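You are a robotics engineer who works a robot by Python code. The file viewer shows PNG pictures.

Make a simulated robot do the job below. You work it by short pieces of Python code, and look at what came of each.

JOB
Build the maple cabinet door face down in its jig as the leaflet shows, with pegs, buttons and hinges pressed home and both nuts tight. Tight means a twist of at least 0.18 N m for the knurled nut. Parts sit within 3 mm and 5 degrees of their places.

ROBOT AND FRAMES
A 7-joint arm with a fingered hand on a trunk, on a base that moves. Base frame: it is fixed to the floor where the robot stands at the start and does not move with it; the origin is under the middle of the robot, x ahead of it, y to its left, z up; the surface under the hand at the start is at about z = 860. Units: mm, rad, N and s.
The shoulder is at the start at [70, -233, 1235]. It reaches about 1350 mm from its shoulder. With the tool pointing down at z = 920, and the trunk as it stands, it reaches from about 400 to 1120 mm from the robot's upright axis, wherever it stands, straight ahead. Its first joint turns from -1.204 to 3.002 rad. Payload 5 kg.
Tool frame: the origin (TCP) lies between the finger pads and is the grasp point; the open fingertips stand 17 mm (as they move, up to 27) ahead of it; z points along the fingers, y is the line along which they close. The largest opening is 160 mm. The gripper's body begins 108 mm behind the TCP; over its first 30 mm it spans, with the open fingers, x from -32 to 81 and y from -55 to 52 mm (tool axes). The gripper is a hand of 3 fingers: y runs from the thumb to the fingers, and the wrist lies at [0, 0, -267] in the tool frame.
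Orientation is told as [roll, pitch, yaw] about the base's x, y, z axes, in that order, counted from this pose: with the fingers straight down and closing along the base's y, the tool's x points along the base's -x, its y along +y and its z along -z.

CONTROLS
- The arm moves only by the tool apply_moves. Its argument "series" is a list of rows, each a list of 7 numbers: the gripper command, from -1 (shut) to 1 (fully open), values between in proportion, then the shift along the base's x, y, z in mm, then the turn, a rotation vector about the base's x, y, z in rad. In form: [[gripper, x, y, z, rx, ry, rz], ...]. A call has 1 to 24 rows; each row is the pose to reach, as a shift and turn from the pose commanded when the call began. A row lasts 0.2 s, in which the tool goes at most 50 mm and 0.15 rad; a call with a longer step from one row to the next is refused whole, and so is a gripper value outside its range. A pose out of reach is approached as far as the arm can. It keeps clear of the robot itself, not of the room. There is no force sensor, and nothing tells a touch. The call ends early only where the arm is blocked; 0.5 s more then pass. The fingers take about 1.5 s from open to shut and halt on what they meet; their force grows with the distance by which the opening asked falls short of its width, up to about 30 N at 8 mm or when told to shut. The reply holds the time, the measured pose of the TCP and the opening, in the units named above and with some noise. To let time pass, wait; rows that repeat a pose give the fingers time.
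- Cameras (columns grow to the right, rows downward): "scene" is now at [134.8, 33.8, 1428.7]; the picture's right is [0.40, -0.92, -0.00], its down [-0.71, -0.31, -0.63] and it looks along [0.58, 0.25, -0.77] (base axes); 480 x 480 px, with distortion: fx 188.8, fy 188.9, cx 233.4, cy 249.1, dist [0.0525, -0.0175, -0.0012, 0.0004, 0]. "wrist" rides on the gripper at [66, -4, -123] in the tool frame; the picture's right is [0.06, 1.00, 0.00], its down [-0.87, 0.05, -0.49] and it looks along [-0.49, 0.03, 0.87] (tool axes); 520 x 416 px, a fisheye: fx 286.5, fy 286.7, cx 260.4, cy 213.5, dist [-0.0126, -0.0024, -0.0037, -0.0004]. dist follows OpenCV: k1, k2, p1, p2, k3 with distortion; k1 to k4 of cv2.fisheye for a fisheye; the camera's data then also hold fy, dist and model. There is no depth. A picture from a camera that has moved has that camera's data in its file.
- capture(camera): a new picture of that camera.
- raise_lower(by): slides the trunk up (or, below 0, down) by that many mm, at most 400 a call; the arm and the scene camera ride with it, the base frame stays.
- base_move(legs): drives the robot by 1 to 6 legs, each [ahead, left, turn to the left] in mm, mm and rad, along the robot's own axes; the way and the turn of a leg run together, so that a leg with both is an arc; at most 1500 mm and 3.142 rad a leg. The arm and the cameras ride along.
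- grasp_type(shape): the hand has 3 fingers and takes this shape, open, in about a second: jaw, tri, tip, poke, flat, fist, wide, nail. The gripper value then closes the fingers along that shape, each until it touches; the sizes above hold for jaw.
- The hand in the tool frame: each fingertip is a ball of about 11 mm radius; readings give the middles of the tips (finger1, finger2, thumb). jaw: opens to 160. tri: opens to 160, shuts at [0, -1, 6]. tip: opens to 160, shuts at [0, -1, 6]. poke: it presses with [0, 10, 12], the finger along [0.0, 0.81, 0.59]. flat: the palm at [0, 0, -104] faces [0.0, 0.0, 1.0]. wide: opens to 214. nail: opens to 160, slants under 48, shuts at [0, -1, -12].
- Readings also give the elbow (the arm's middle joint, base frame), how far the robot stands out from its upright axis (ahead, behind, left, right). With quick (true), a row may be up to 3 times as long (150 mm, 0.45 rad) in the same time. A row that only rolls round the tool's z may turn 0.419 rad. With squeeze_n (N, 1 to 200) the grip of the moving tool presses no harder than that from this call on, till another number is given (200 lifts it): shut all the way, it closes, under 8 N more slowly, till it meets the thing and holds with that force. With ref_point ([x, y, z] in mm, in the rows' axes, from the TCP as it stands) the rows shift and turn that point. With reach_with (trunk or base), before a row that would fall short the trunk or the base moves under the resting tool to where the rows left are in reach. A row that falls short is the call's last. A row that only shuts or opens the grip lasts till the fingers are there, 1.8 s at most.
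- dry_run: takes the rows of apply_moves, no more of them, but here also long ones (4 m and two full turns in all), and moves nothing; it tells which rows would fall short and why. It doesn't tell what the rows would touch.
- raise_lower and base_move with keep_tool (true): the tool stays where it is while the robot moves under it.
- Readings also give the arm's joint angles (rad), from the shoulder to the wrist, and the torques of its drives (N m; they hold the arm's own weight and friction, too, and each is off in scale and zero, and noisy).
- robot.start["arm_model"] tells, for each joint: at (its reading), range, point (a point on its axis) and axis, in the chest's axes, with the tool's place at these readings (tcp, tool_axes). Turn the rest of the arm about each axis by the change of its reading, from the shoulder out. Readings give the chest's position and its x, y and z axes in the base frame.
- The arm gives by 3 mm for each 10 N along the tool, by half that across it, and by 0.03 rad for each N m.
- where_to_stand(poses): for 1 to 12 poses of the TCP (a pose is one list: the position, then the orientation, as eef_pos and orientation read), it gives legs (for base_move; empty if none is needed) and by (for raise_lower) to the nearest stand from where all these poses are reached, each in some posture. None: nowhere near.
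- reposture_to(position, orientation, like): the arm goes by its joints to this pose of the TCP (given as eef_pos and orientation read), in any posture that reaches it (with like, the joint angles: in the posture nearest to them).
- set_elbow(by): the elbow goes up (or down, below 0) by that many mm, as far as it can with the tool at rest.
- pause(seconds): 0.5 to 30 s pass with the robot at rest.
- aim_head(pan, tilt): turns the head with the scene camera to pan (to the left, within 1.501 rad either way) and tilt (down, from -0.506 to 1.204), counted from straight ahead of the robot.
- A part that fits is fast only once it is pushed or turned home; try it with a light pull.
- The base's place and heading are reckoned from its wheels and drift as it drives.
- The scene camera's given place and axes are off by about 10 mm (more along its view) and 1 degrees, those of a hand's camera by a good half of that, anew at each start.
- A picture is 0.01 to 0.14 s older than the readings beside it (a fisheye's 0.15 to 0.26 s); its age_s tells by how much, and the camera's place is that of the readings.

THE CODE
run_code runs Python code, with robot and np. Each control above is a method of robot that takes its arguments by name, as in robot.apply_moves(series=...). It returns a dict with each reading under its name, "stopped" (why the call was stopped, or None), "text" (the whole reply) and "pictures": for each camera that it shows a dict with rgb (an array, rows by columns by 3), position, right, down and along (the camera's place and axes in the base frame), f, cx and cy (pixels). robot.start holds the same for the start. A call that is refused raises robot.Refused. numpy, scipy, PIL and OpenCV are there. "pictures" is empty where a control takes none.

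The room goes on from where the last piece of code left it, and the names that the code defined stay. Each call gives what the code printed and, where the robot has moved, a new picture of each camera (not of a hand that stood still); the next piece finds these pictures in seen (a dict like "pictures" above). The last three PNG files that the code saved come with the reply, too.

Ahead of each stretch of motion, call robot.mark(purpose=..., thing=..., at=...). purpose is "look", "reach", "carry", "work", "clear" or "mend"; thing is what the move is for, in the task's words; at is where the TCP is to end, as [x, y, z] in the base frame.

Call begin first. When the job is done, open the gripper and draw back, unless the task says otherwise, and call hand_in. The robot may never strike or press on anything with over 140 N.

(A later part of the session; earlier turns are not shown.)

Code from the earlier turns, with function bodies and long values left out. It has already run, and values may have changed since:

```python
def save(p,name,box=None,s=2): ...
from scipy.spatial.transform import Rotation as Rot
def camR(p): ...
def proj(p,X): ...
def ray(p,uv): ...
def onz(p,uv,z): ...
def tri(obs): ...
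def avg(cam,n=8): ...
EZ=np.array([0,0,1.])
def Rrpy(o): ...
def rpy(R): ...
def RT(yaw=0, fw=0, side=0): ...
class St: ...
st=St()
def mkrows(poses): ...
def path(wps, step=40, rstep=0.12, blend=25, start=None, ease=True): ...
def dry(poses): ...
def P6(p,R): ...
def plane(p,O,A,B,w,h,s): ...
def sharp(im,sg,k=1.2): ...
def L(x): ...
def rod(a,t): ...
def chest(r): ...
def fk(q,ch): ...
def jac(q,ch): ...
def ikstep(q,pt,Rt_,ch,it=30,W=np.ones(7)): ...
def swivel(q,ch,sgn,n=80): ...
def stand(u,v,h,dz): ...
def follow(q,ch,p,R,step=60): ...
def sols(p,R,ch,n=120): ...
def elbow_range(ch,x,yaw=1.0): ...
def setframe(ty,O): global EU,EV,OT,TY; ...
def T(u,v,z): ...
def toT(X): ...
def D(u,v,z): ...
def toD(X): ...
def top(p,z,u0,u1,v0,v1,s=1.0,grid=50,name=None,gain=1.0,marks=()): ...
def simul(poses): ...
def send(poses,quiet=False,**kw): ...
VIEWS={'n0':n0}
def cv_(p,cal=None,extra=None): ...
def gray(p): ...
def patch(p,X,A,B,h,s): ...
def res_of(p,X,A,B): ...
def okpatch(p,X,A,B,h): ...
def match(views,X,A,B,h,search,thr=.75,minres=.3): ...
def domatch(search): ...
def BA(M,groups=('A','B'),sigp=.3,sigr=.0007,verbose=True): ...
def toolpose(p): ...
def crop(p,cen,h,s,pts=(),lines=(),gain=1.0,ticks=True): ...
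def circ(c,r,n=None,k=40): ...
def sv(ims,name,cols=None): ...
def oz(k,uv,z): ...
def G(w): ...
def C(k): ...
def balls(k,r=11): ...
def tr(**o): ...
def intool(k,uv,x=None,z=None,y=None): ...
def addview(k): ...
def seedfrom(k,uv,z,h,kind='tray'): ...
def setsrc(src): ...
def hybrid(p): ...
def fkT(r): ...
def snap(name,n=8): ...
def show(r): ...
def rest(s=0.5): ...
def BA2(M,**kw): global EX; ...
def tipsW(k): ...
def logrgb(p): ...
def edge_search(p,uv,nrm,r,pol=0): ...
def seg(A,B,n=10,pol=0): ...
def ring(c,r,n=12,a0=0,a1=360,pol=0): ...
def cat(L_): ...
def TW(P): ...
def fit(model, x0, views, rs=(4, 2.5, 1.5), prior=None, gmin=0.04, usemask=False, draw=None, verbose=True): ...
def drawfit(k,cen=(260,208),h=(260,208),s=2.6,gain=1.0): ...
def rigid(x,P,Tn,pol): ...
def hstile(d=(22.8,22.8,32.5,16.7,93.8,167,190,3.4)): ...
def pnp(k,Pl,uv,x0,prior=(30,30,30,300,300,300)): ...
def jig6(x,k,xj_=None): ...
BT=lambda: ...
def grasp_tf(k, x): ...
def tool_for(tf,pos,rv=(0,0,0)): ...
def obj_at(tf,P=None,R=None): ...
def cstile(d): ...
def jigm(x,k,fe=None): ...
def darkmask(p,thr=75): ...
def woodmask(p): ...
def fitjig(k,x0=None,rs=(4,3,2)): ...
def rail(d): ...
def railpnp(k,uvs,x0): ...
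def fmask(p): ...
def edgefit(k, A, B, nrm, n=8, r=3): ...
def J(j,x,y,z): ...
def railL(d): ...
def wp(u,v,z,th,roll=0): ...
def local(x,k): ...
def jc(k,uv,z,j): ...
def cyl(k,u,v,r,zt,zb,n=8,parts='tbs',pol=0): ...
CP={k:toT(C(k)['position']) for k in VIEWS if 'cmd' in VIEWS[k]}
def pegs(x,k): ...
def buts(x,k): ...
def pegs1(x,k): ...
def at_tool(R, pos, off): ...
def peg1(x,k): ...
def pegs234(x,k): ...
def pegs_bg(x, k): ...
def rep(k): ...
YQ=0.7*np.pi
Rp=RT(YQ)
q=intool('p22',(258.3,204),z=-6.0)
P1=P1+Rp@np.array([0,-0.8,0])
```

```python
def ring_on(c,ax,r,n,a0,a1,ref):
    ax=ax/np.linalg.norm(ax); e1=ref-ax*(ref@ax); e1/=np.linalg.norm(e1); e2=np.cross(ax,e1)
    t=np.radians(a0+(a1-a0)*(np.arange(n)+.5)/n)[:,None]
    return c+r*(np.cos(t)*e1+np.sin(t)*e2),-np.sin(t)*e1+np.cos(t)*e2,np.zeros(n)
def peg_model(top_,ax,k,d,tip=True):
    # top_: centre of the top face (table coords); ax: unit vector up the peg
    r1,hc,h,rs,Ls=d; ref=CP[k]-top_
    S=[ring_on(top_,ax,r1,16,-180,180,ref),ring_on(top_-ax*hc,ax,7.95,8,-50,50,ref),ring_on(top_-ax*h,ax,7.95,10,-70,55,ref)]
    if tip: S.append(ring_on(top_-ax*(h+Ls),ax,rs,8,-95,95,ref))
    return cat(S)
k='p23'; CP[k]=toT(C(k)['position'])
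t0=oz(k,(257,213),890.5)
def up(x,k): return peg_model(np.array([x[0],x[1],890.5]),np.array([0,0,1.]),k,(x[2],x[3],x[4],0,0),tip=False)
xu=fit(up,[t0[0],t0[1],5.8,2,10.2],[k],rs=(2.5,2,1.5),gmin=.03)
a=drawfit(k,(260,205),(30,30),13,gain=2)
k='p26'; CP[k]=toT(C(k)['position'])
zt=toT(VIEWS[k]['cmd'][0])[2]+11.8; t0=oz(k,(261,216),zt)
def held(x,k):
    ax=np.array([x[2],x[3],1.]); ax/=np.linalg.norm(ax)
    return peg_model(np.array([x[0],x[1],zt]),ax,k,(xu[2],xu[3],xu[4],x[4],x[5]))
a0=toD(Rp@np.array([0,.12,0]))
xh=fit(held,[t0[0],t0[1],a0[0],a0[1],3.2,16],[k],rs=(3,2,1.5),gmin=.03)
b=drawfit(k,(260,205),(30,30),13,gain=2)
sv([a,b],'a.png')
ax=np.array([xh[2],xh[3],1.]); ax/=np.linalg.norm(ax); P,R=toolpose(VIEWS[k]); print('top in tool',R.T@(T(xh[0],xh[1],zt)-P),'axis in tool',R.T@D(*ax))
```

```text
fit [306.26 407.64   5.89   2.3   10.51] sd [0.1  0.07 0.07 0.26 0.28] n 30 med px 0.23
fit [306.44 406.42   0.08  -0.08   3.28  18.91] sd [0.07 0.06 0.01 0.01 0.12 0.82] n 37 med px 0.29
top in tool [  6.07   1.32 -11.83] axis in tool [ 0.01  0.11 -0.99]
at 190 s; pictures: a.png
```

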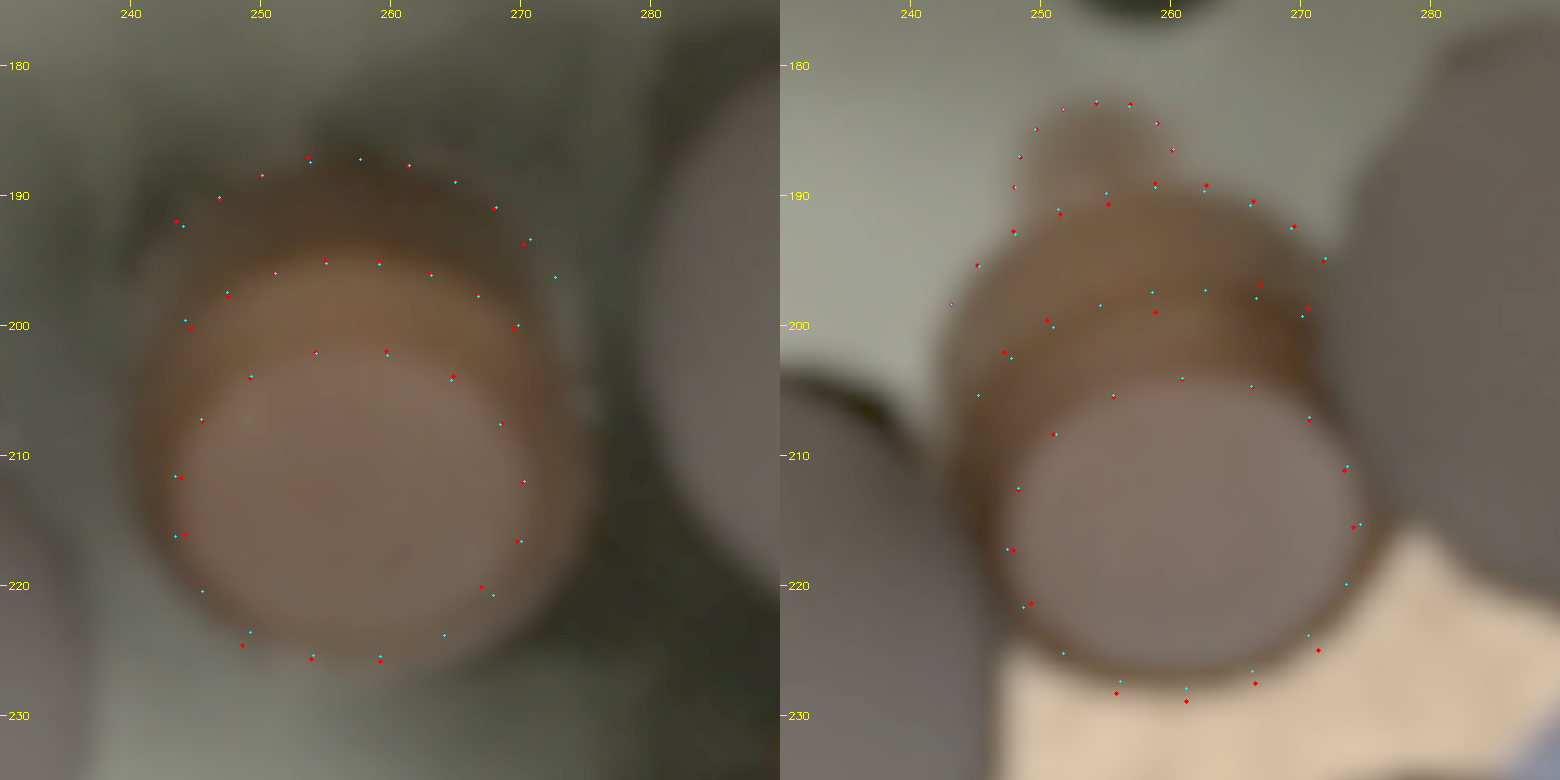

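```python
PD=(5.89,2.3,10.5,3.28,19.0)
def upright(yaw,ax_tool):
    R=RT(yaw); a=R@ax_tool; v=np.cross(a,EZ); s=np.linalg.norm(v)
    return Rot.from_rotvec(v/s*np.arcsin(s)).as_matrix()@R if s>1e-9 else R
def held_in_tool(k,topuv,tipuv,ztop=-11.8,L0=19.0,show_=True):
    CP[k]=toT(C(k)['position']); P,R=toolpose(VIEWS[k])
    t0=intool(k,topuv,z=ztop); t1=intool(k,tipuv,z=ztop+29.4); a=(t0-t1)/np.linalg.norm(t0-t1)
    def m(x,k):
        ax=np.array([x[2],x[3],-1.]); ax/=np.linalg.norm(ax)
        return peg_model(toT(P+R@np.array([x[0],x[1],ztop])),BT().T@(R@ax),k,PD)
    x=fit(m,[t0[0],t0[1],a[0],a[1]],[k],rs=(2.5,2,1.5),gmin=.03)
    ax=np.array([x[2],x[3],-1.]); ax/=np.linalg.norm(ax); tp=np.array([x[0],x[1],ztop])
    return tp,ax,tp-ax*(PD[2]+PD[4])
tp,axp,tip=held_in_tool('p26',(261,216),(254.5,188.5)); print(tp,axp,tip)
JG=np.array([24.2,543.3,16.5,0])
hole=J(JG,166.9,-122.9,933.2); print(hole)
Ri=upright(YQ,axp)
Ph=at_tool(Ri,hole+[0,0,16],tip); print(toT(Ph))
robot.mark(purpose='carry',thing='first peg',at=L(Ph-[0,0,33]))
ps=path([(st.p+[0,0,42]+D(-10,0,0),None,None),(Ph+[0,0,12]+D(15,0,0),Ri,None),(Ph,None,None)],step=28,blend=18); print([toT(p[0]).round(0) for p in ps])
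r=send(ps)
p=snap('p27')
sv([crop(C('p27'),(260,200),(50,50),8,gain=1.6,pts=[T(*hole)])],'a.png')
```

```text
fit [6.09 1.31 0.02 0.11] sd [0.07 0.07 0.   0.  ] n 36 med px 0.29
[  6.09   1.31 -11.8 ] [ 0.02  0.11 -0.99] [ 5.62 -2.05 17.5 ]
[193.11 423.17 933.2 ]
[188.36 419.67 966.73]
[array([298., 404., 942.]), array([290., 404., 964.]), array([271., 407., 973.]), array([246., 412., 975.]), array([221., 416., 977.]), array([198., 420., 974.]), array([188., 420., 967.])]
t 192.1 cmd [188.36 419.67 966.73] read-cmd [1.2 0.5 0.9] fk-cmd [-0.7 -3.5  2.7] rot [ 3. -2.  1.] w 9.6 elb 401.0 q [ 2.43  0.58 -2.13  2.14 -1.3   0.58 -1.23] tq [37.31, -7.88, 14.57, -7.91, -0.34, 0.15, 0.14]
p27 cam-cmd [-0.33  0.51 -0.42] read-cmd [1.16 0.52 0.87] fk-cmd [-0.7  -3.51  2.71] tips [[15.4, 15.6, -11.7], [-15.2, 13.8, -12.2], [0.6, -15.7, -13.7]] w 9.6
at 192 s; pictures: scene, wrist, a.png
```

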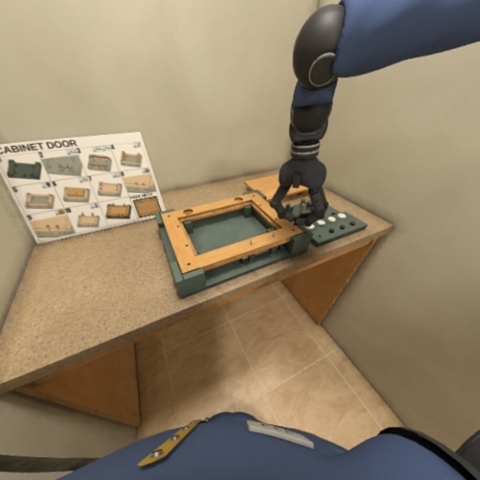

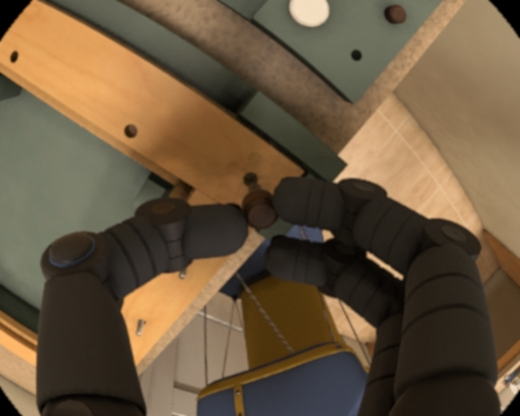

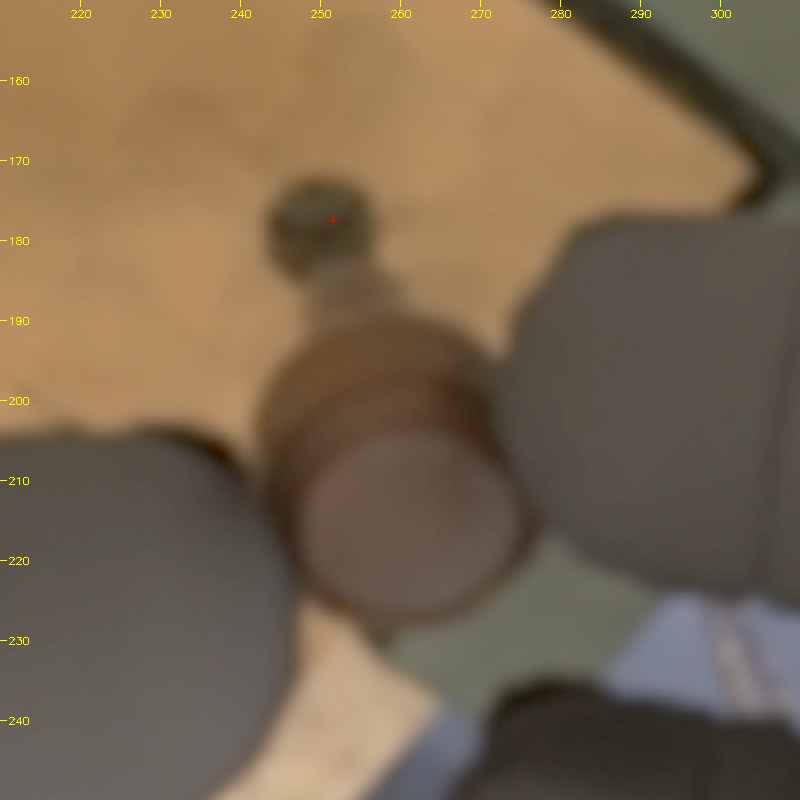

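```python
def cmdcam(k):
    # hole etc. in the tool frame of view k, put back with the commanded pose
    P,R=toolpose(VIEWS[k]); Pc,Rc=VIEWS[k]['cmd']; return P,R,Pc,Rc
def fit_hole(k,h0,z,r=3.72,skip=75,pol=0):
    CP[k]=toT(C(k)['position']); a=np.degrees(np.arctan2(CP[k][1]-h0[1],CP[k][0]-h0[0]))
    return fit(lambda x,k: ring((x[0],x[1],z),x[2],14,a-180+skip,a+180-skip),[h0[0],h0[1],r],[k],rs=(3,2,1.5),prior=[5,5,.15])
k='p27'
def railtop(x,k):
    S=[seg((22.57,-90,20),(22.57,110,20),20),seg((-22.57,-60,20),(-22.57,90,20),16),ring((-14.63,50.11,20),3.52,10),ring((-14.63,-50.11,20),3.52,10),ring((0,-122.88,20),3.72,10,-60,150)]
    return rigid([x[0],x[1],x[2],0,0,x[3]],*cat(S))
cr=J(JG,166.9,0,913.2)
xr=fit(railtop,[cr[0],cr[1],913.2,16.5],[k],rs=(4,3,2,1.5),usemask=False)
a=drawfit(k,(160,110),(160,110),3.5)
hz=xr[2]+20
hx=fit_hole(k,oz(k,(250,178.7),hz),hz); b=drawfit(k,(255,185),(25,25),15,gain=1.5)
tp,axp,tip=held_in_tool(k,(261,216),(254.5,188.5))
P,R=toolpose(VIEWS[k]); tw=toT(P+R@tip); print('tip',tw,'hole',hx,hz,'axis',toD(R@axp))
sv([a,b],'a.png')
```

```text
fit [189.45 546.1  912.34  20.22] sd [0.06 0.09 0.16 0.77] n 57 med px 0.26
fit [191.77 423.23   4.02] sd [0.1  0.11 0.09] n 14 med px 0.07
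fit [6.13 1.36 0.   0.12] sd [0.07 0.08 0.   0.  ] n 35 med px 0.28
tip [193.31 423.66 949.22] hole [191.77 423.23   4.02] 932.3382010971704 axis [-0.01 -0.02  1.  ]
at 192 s; pictures: none, as the robot has not moved
```

```python
Pn=st.p+D(hx[0]-tw[0],hx[1]-tw[1],0)
dz=tw[2]-hz
r=send([(Pn-[0,0,7],Ri,G(8.5)),(Pn-[0,0,dz-4],Ri,G(8.5))])
k='p28'; p=snap(k); CP[k]=toT(C(k)['position'])
xr=fit(railtop,xr,[k],rs=(4,3,2,1.5),usemask=False)
hz=xr[2]+20; hr=toT(T(xr[0],xr[1],hz)+D(122.88*np.sin(xr[3]*1e-3),-122.88*np.cos(xr[3]*1e-3),0))
tp,axp,tip=held_in_tool(k,(261,216),(254.5,188.5))
P,R=toolpose(VIEWS[k]); tw=toT(P+R@tip); print('tip',tw,'hole from rail',hr)
sv([crop(C(k),(257,195),(30,35),12,gain=1.6),crop(C(k),(257,195),(30,35),12,gain=1.6,lines=[TW(ring(hr,3.9,30)[0]),TW(ring(tw,3.28,30)[0])])],'a.png')
```

```text
t 192.9 cmd [186.81 419.23 953.85] read-cmd [-0.2  0.7  1.4] fk-cmd [-1.5 -3.5  2.1] rot [ 3. -2.  2.] w 9.6 elb 402.0 q [ 2.42  0.58 -2.15  2.15 -1.27  0.56 -1.21] tq [38.6, -7.64, 15.22, -7.3, -0.38, 0.25, 0.25]
p28 cam-cmd [-0.07  0.22  0.26] read-cmd [-0.24  0.73  1.35] fk-cmd [-1.5  -3.49  2.11] tips [[15.4, 15.6, -11.7], [-15.2, 13.8, -12.2], [0.6, -15.7, -13.7]] w 9.6
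fit [190.06 545.8  909.3   21.19] sd [0.07 0.09 0.18 0.82] n 49 med px 0.23
fit [ 5.9   1.25 -0.    0.1 ] sd [0.07 0.07 0.   0.  ] n 39 med px 0.37
tip [192.07 422.69 936.32] hole from rail [192.66 422.94 929.3 ]
at 193 s; pictures: scene, wrist, a.png
```

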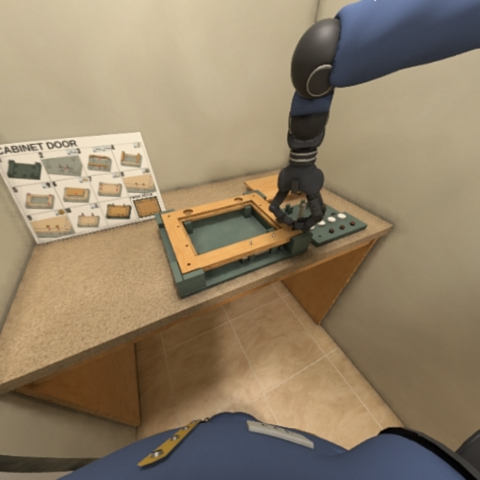

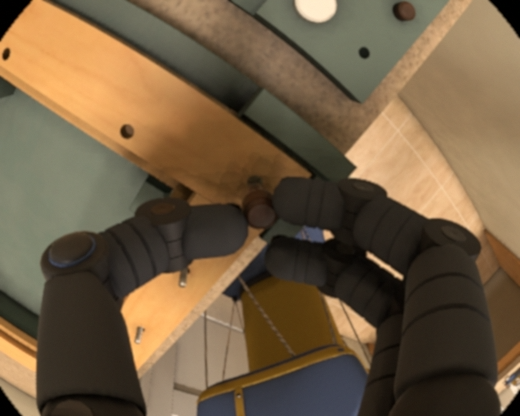

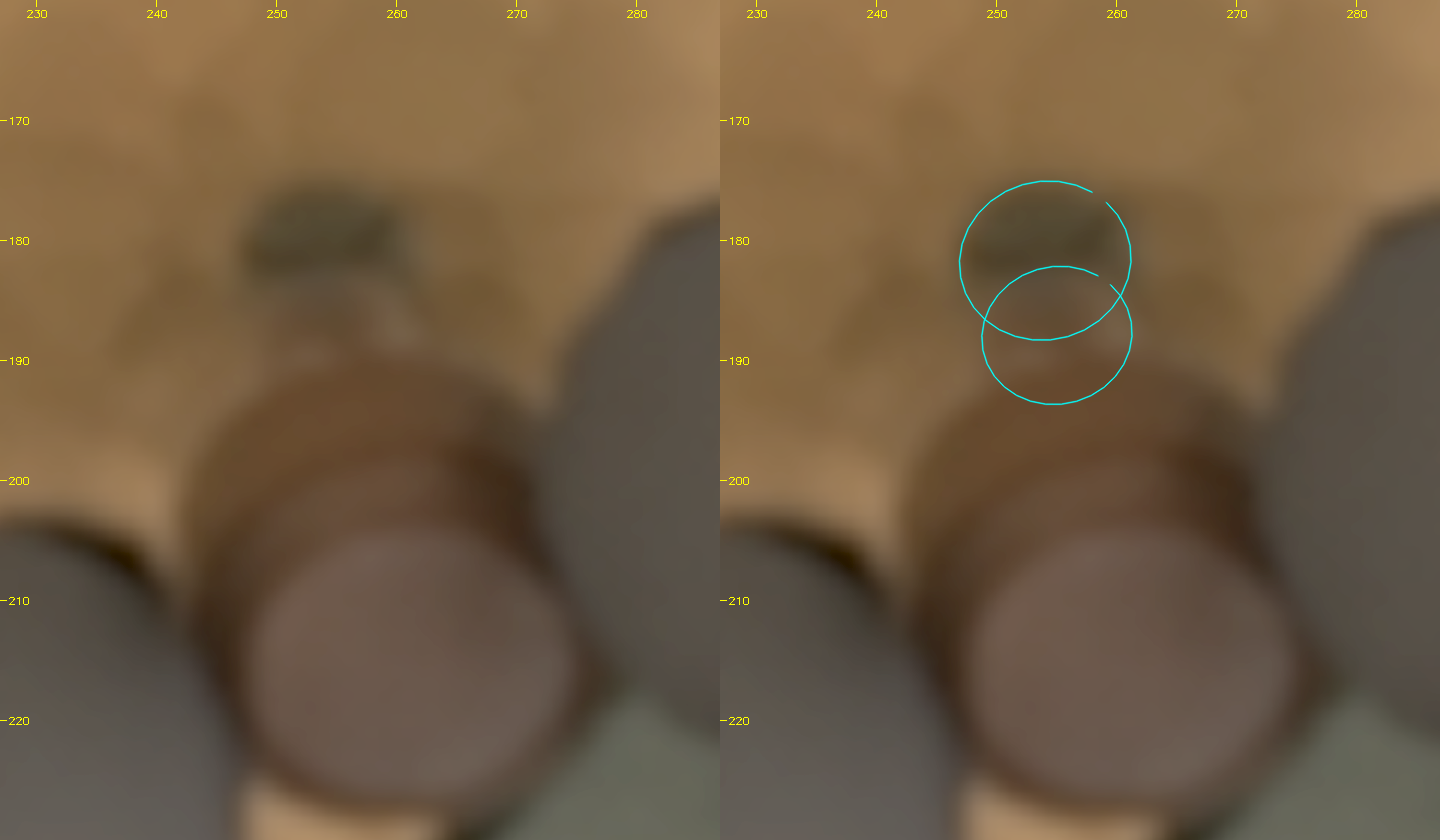

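```python
Pn=st.p+D(0.3,0.15,0)
r=send([(Pn-[0,0,d],Ri,G(8.5)) for d in (3,6,8,8.8,9)])
k='p29'; p=snap(k); CP[k]=toT(C(k)['position'])
xr=fit(railtop,xr+[0,0,3,0],[k],rs=(4,3,2,1.5),usemask=False)
hz=xr[2]+20; hr=toT(T(xr[0],xr[1],hz)+D(122.88*np.sin(xr[3]*1e-3),-122.88*np.cos(xr[3]*1e-3),0))
P,R=toolpose(VIEWS[k]); tw=toT(P+R@tip); print('tip',tw,'hole from rail',hr)
sv([crop(C('p28'),(257,200),(30,35),12,gain=1.6),crop(C(k),(257,200),(30,35),12,gain=1.6,lines=[TW(ring(hr,3.9,30)[0])])],'a.png')
```

```text
t 193.9 cmd [187.11 419.38 944.85] read-cmd [ 1.  -0.6  2.1] fk-cmd [-1.3 -2.6  2.1] rot [1. 1. 3.] w 9.7 elb 408.0 q [ 2.4   0.58 -2.15  2.16 -1.27  0.55 -1.2 ] tq [37.78, -7.94, 15.04, -6.92, -0.32, 0.2, 0.2]
p29 cam-cmd [-0.27  0.05  0.49] read-cmd [ 0.96 -0.59  2.05] fk-cmd [-1.34 -2.65  2.1 ] tips [[15.4, 15.0, -12.1], [-15.2, 13.8, -12.2], [0.6, -15.7, -13.7]] w 9.7
fit [190.52 545.31 912.33  18.96] sd [0.07 0.1  0.19 1.11] n 37 med px 0.17
tip [192.35 422.83 927.32] hole from rail [192.85 422.45 932.33]
at 194 s; pictures: scene, wrist, a.png
```

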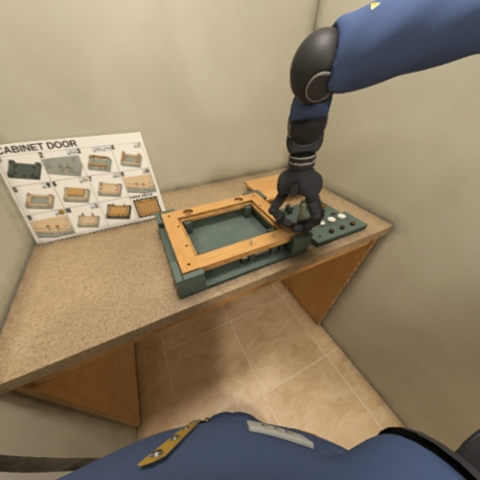

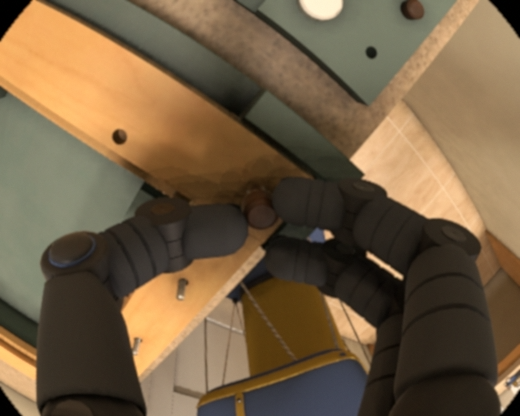

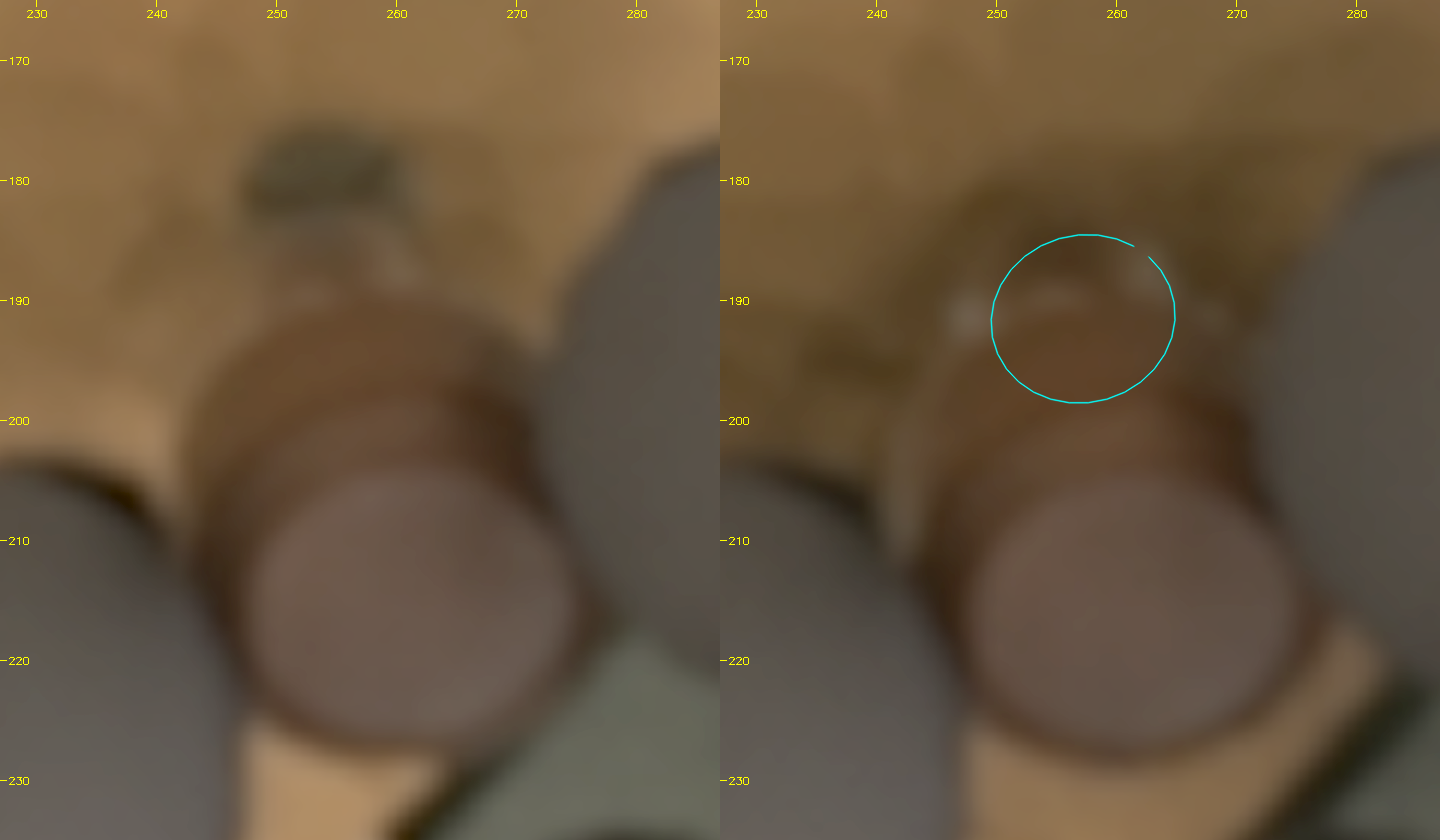

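```python
Pn=st.p+D(0.2,-0.2,0)
r=send([(Pn-[0,0,d],Ri,G(8.5)) for d in (3,6,7.6,8)])
k='p30'; p=snap(k); CP[k]=toT(C(k)['position'])
xr=fit(railtop,xr,[k],rs=(4,3,2,1.5),usemask=False)
hz=xr[2]+20; hr=toT(T(xr[0],xr[1],hz)+D(122.88*np.sin(xr[3]*1e-3),-122.88*np.cos(xr[3]*1e-3),0))
P,R=toolpose(VIEWS[k]); tw=toT(P+R@tip); print('tip',tw,'hole from rail',hr)
sv([crop(C('p29'),(257,205),(30,35),12,gain=1.6),crop(C(k),(257,205),(30,35),12,gain=1.6,lines=[TW(ring(hr,3.9,30)[0])])],'a.png')
```

```text
t 195.0 cmd [187.31 419.18 936.85] read-cmd [-0.   1.4  0.9] fk-cmd [-1.5 -2.6  2.1] rot [1. 1. 3.] w 8.3 elb 408.0 q [ 2.39  0.58 -2.15  2.16 -1.26  0.53 -1.2 ] tq [38.37, -8.48, 15.14, -6.99, -0.43, 0.24, 0.24]
p30 cam-cmd [-1.93  0.88  0.63] read-cmd [-0.    1.36  0.85] fk-cmd [-1.5  -2.63  2.12] tips [[15.1, 13.9, -12.6], [-15.2, 13.8, -12.2], [-0.5, -13.5, -13.2]] w 8.3
fit [189.73 545.42 912.46  17.19] sd [0.07 0.16 0.18 0.94] n 35 med px 0.11
tip [192.54 422.64 919.31] hole from rail [191.84 422.56 932.46]
at 195 s; pictures: scene, wrist, a.png
```

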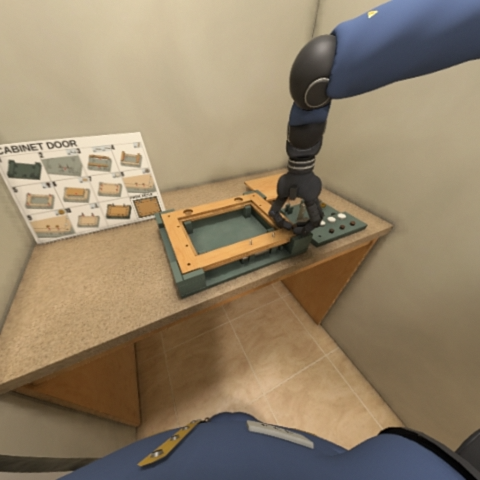

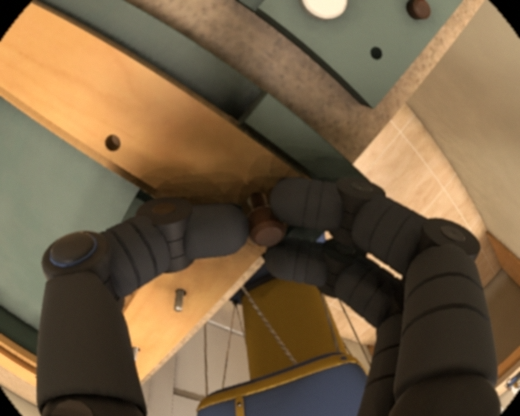

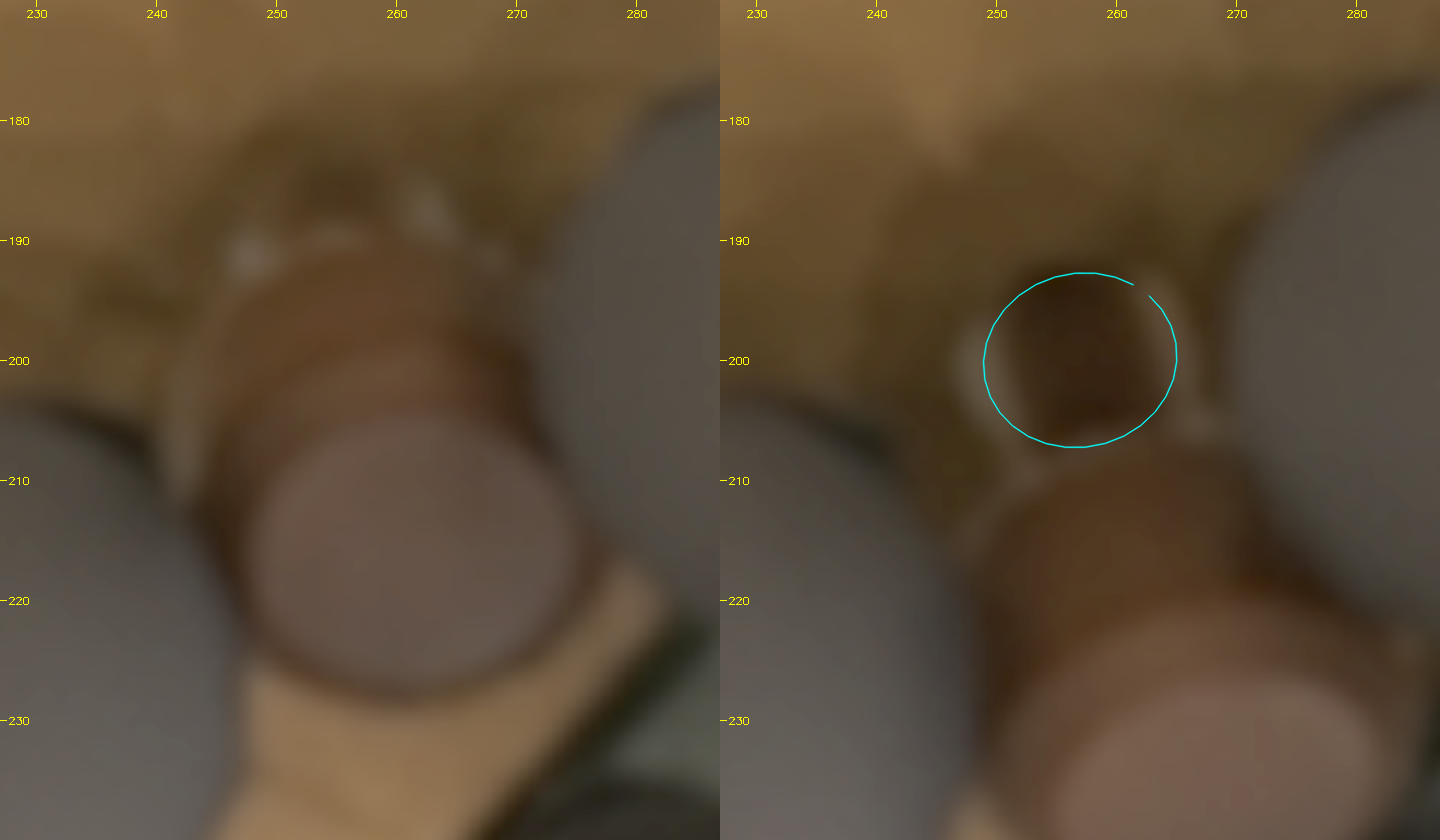

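```python
k='p30'
def stand(x,k):
    ax=np.array([x[0],x[1],1.]); ax/=np.linalg.norm(ax)
    return peg_model(hr+ax*x[2],ax,k,PD,tip=False)
for h in (20,23,26,29):
    t=oz(k,(268,236.5),hr[2]+h); print(h,t-hr)
t=oz(k,(268,236.5),hr[2]+24)-hr
xs=fit(stand,[t[0]/t[2],t[1]/t[2],np.linalg.norm(t)],[k],rs=(3,2,1.5),gmin=.03)
sv([crop(C(k),(263,220),(32,38),12,gain=2.0),drawfit(k,(263,220),(32,38),12,gain=2.0)],'a.png')
P,R=toolpose(VIEWS[k]); print(R.T@D(xs[0],xs[1],1), tipsW(k))
```

```text
20 [-4.53 -7.12 20.  ]
23 [-3.26 -5.51 23.  ]
26 [-1.99 -3.89 26.  ]
29 [-0.72 -2.28 29.  ]
fit [-0.14 -0.25 24.33] sd [0.01 0.01 0.21] n 28 med px 0.35
[-0.24  0.23 -0.98] [[206.64 417.95 951.17]
 [182.15 400.13 950.28]
 [177.97 430.81 948.43]]
at 195 s; pictures: a.png
```

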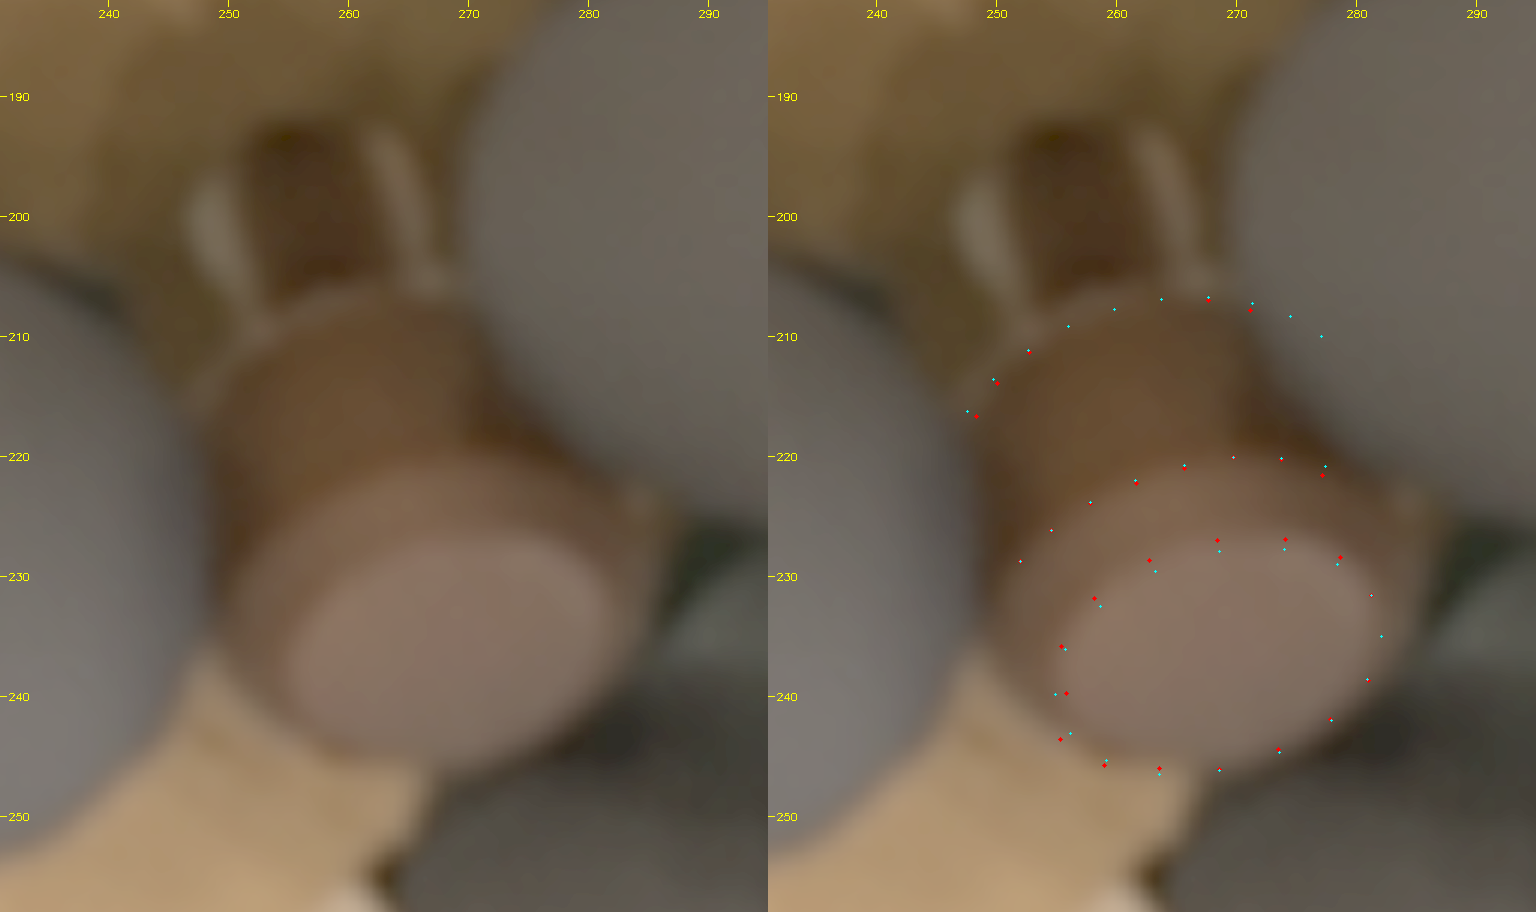

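```python
def circum(t):
    A=2*(t[1:,:2]-t[0,:2]); b=(t[1:,:2]**2).sum(1)-(t[0,:2]**2).sum(); c=np.linalg.solve(A,b); return c,np.linalg.norm(t[0,:2]-c)
cc,Rr=circum(tipsW('p30')); print(cc,Rr,hr)
robot.mark(purpose='mend',thing='first peg',at=L(st.p+D(2.6,5,0)))
sh=D(hr[0]-cc[0]+0.2,hr[1]-cc[1]+0.2,0); P0_=st.p.copy()
r=send([(P0_+sh*f,Ri,G(12)) for f in (0.3,0.7,0.95,1.0)])
k='p31'; p=snap(k); CP[k]=toT(C(k)['position'])
xr=fit(railtop,xr,[k],rs=(4,3,2,1.5),usemask=False)
hz=xr[2]+20; hr=toT(T(xr[0],xr[1],hz)+D(122.88*np.sin(xr[3]*1e-3),-122.88*np.cos(xr[3]*1e-3),0)); print(hr,circum(tipsW(k)))
sv([crop(C(k),(263,220),(32,38),12,gain=2.0,lines=[TW(ring(hr,3.9,30)[0])])],'a.png')
```

```text
[188.84 416.67] 17.84105291840735 [191.84 422.56 932.46]
t 195.9 cmd [190.51 425.28 936.85] read-cmd [-0.2  0.4  1.4] fk-cmd [-2.9 -3.4  2.6] rot [1. 1. 3.] w 10.7 elb 404.0 q [ 2.39  0.58 -2.15  2.15 -1.26  0.53 -1.21] tq [38.39, -8.19, 14.96, -7.38, -0.47, 0.2, 0.2]
p31 cam-cmd [-0.44 -0.87  0.81] read-cmd [-0.22  0.37  1.35] fk-cmd [-2.92 -3.43  2.61] tips [[14.8, 15.4, -13.3], [-14.6, 15.9, -11.5], [-0.3, -16.9, -12.7]] w 10.7
fit [191.56 547.28 913.6   21.16] sd [0.08 0.14 0.2  1.34] n 38 med px 0.33
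[194.16 424.42 933.6 ] (array([190.93, 423.99]), np.float64(19.52106099487186))
at 196 s; pictures: scene, wrist, a.png
```

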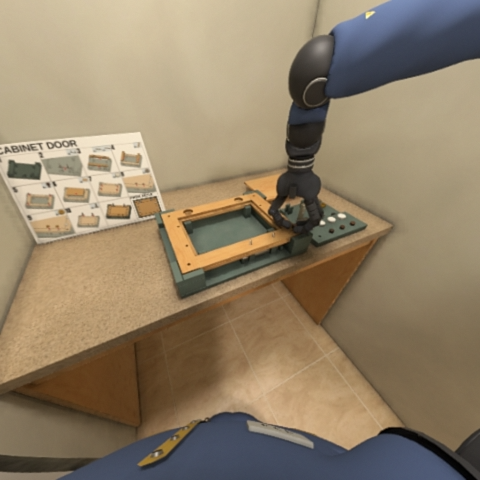

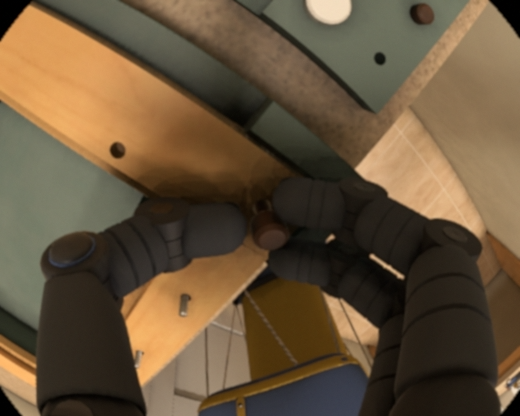

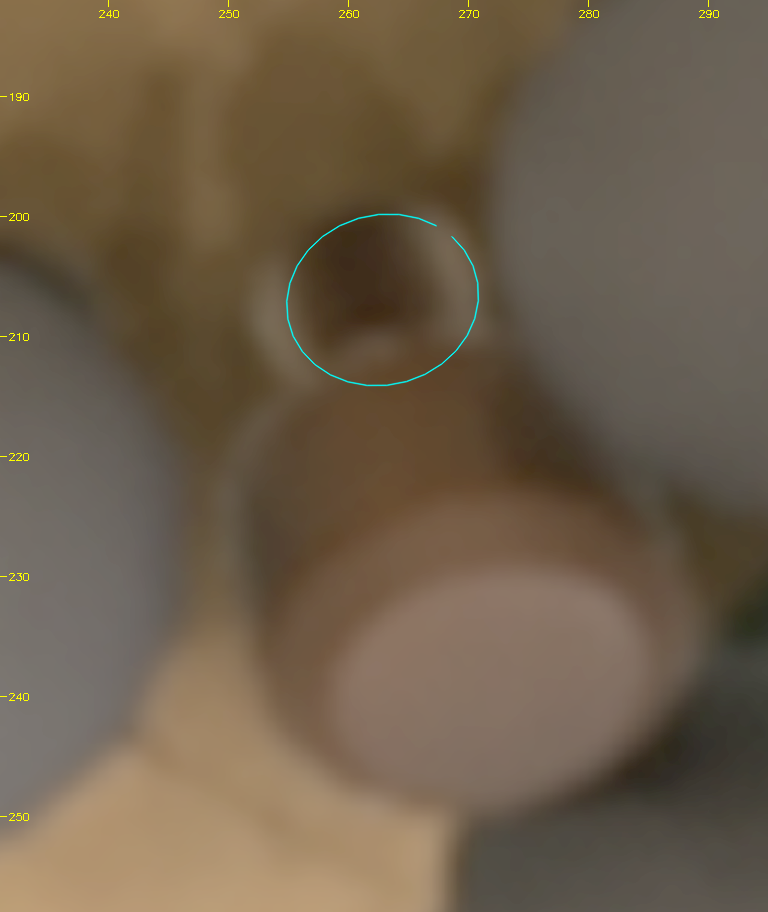

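```python
def settle(t=0.5):
    r=robot.pause(seconds=t); st.last=r; return r
show(settle())
k='p32'; p=snap(k); CP[k]=toT(C(k)['position']); print(p.get('age_s'))
xr=fit(railtop,xr,[k],rs=(4,3,2,1.5),usemask=False)
hz=xr[2]+20; hr=toT(T(xr[0],xr[1],hz)+D(122.88*np.sin(xr[3]*1e-3),-122.88*np.cos(xr[3]*1e-3),0)); print(hr,circum(tipsW(k)))
t=oz(k,(272,239),hr[2]+24)-hr
xs=fit(stand,[t[0]/t[2],t[1]/t[2],np.linalg.norm(t)],[k],rs=(3,2,1.5),gmin=.03)
sv([crop(C(k),(263,220),(32,38),12,gain=2.0,lines=[TW(ring(hr,3.9,30)[0])]),drawfit(k,(263,220),(32,38),12,gain=2.0)],'a.png')
```

```text
t 196.4 cmd [190.51 425.28 936.85] read-cmd [-0.3  0.3  1.2] fk-cmd [-2.9 -3.4  2.6] rot [1. 1. 3.] w 10.4 elb 404.0 q [ 2.39  0.58 -2.15  2.15 -1.26  0.53 -1.21] tq [39.18, -7.46, 14.99, -7.0, -0.43, 0.19, 0.24]
p32 cam-cmd [-0.42 -0.95  0.69] read-cmd [-0.26  0.27  1.15] fk-cmd [-2.92 -3.43  2.61] tips [[15.6, 15.5, -12.7], [-14.6, 15.9, -11.5], [-0.3, -16.9, -12.7]] w 10.4
0.238
fit [191.01 545.63 913.16  16.83] sd [0.07 0.09 0.18 1.03] n 38 med px 0.15
[193.08 422.77 933.16] (array([191.45, 424.1 ]), np.float64(19.740968277564637))
fit [-0.09 -0.11 22.02] sd [0.01 0.01 0.36] n 28 med px 0.48
at 196 s; pictures: scene, wrist, a.png
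```

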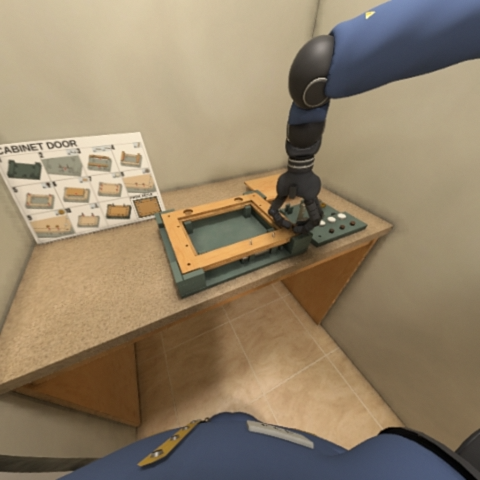

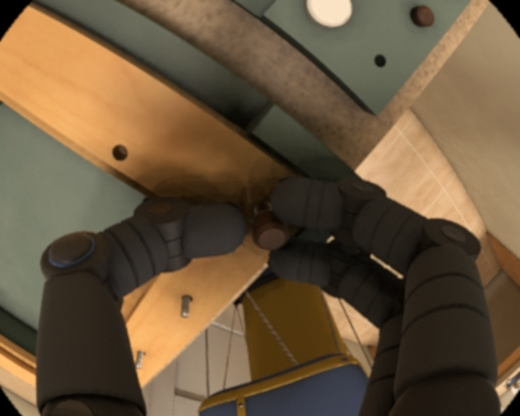

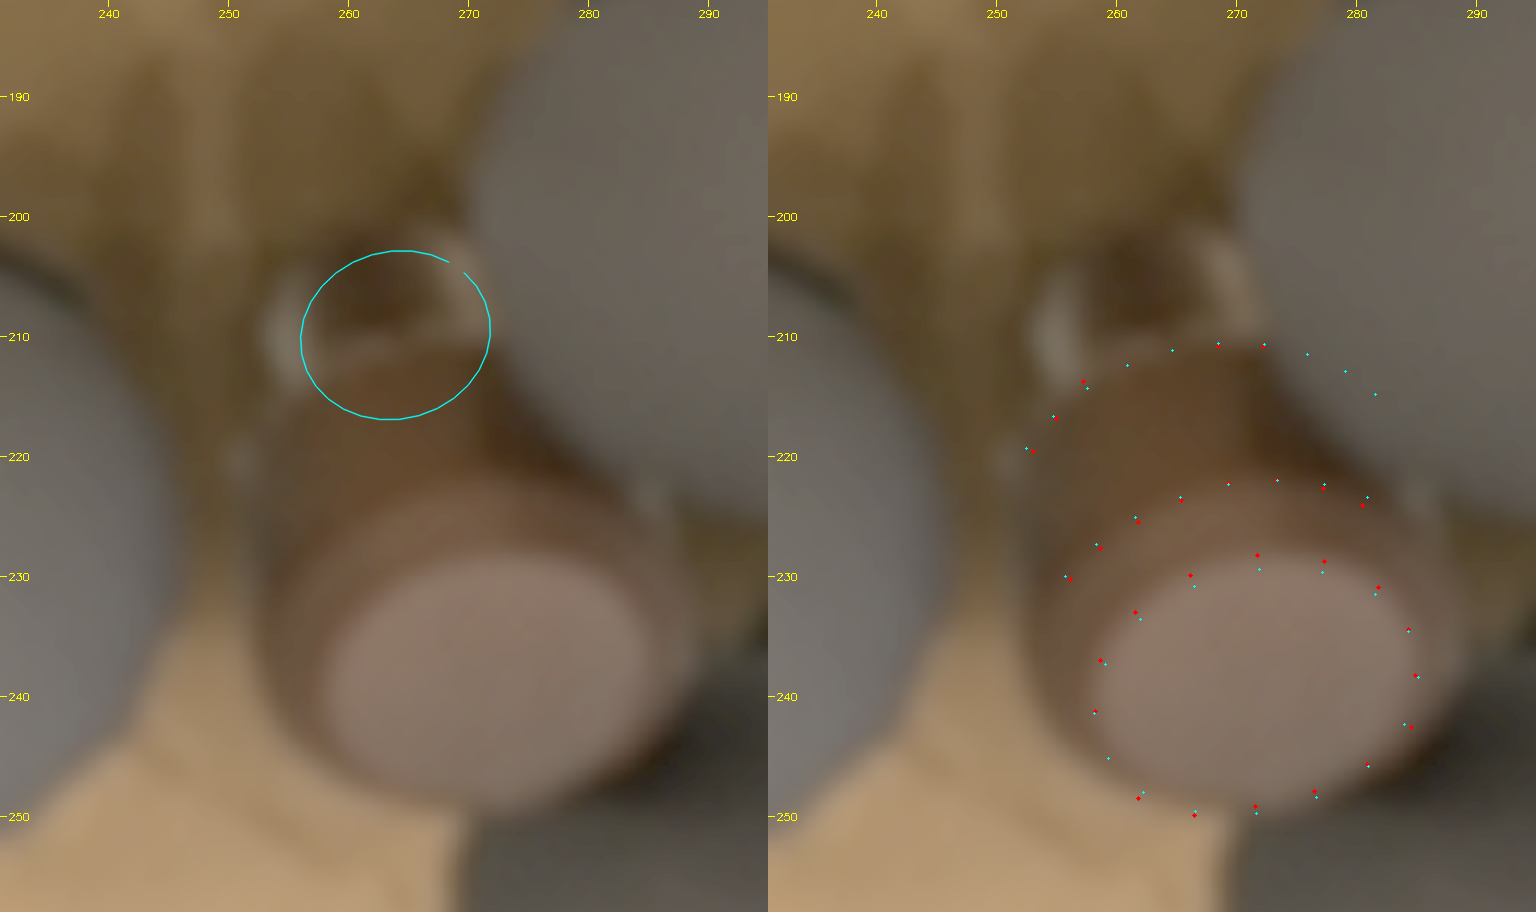

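```python
P0_=st.p+D(1.2,-0.3,0)
r=send([(P0_,Ri,G(2))]*2,squeeze_n=14,quiet=True); show(settle())
def railview(k):
    global xr,hr
    p=snap(k); CP[k]=toT(C(k)['position'])
    xr=fit(railtop,xr,[k],rs=(4,3,2,1.5),usemask=False)
    hz=xr[2]+20; hr=toT(T(xr[0],xr[1],hz)+D(122.88*np.sin(xr[3]*1e-3),-122.88*np.cos(xr[3]*1e-3),0)); print('hole',hr,circum(tipsW(k)))
k='p33'; railview(k)
t=oz(k,(270,236),hr[2]+23)-hr
xs=fit(stand,[t[0]/t[2],t[1]/t[2],np.linalg.norm(t)],[k],rs=(4,3,2,1.5),gmin=.03)
sv([crop(C(k),(263,220),(32,38),12,gain=2.0,lines=[TW(ring(hr,3.9,30)[0])]),drawfit(k,(263,220),(32,38),12,gain=2.0)],'a.png')
```

```text
t 197.8 cmd [191.71 424.98 936.85] read-cmd [-1.8  0.1 -0.7] fk-cmd [-2.8 -3.7  1.8] rot [1. 1. 3.] w 2.1 elb 409.0 q [ 2.39  0.58 -2.15  2.15 -1.26  0.53 -1.21] tq [40.22, -7.48, 15.73, -7.21, -0.56, 0.24, 0.26]
p33 cam-cmd [-2.18 -0.52  0.61] read-cmd [-1.85  0.08 -0.75] fk-cmd [-2.78 -3.73  1.8 ] tips [[15.3, 11.8, -11.0], [-14.9, 8.3, -12.4], [0.4, -12.8, -13.6]] w 2.1
fit [190.91 546.83 913.33  15.84] sd [0.08 0.14 0.23 1.14] n 37 med px 0.29
hole [192.86 423.97 933.33] (array([193.66, 423.61]), np.float64(16.525211374942636))
fit [ 0.03 -0.08 23.12] sd [0.01 0.01 0.35] n 26 med px 0.35
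at 198 s; pictures: scene, wrist, a.png
```

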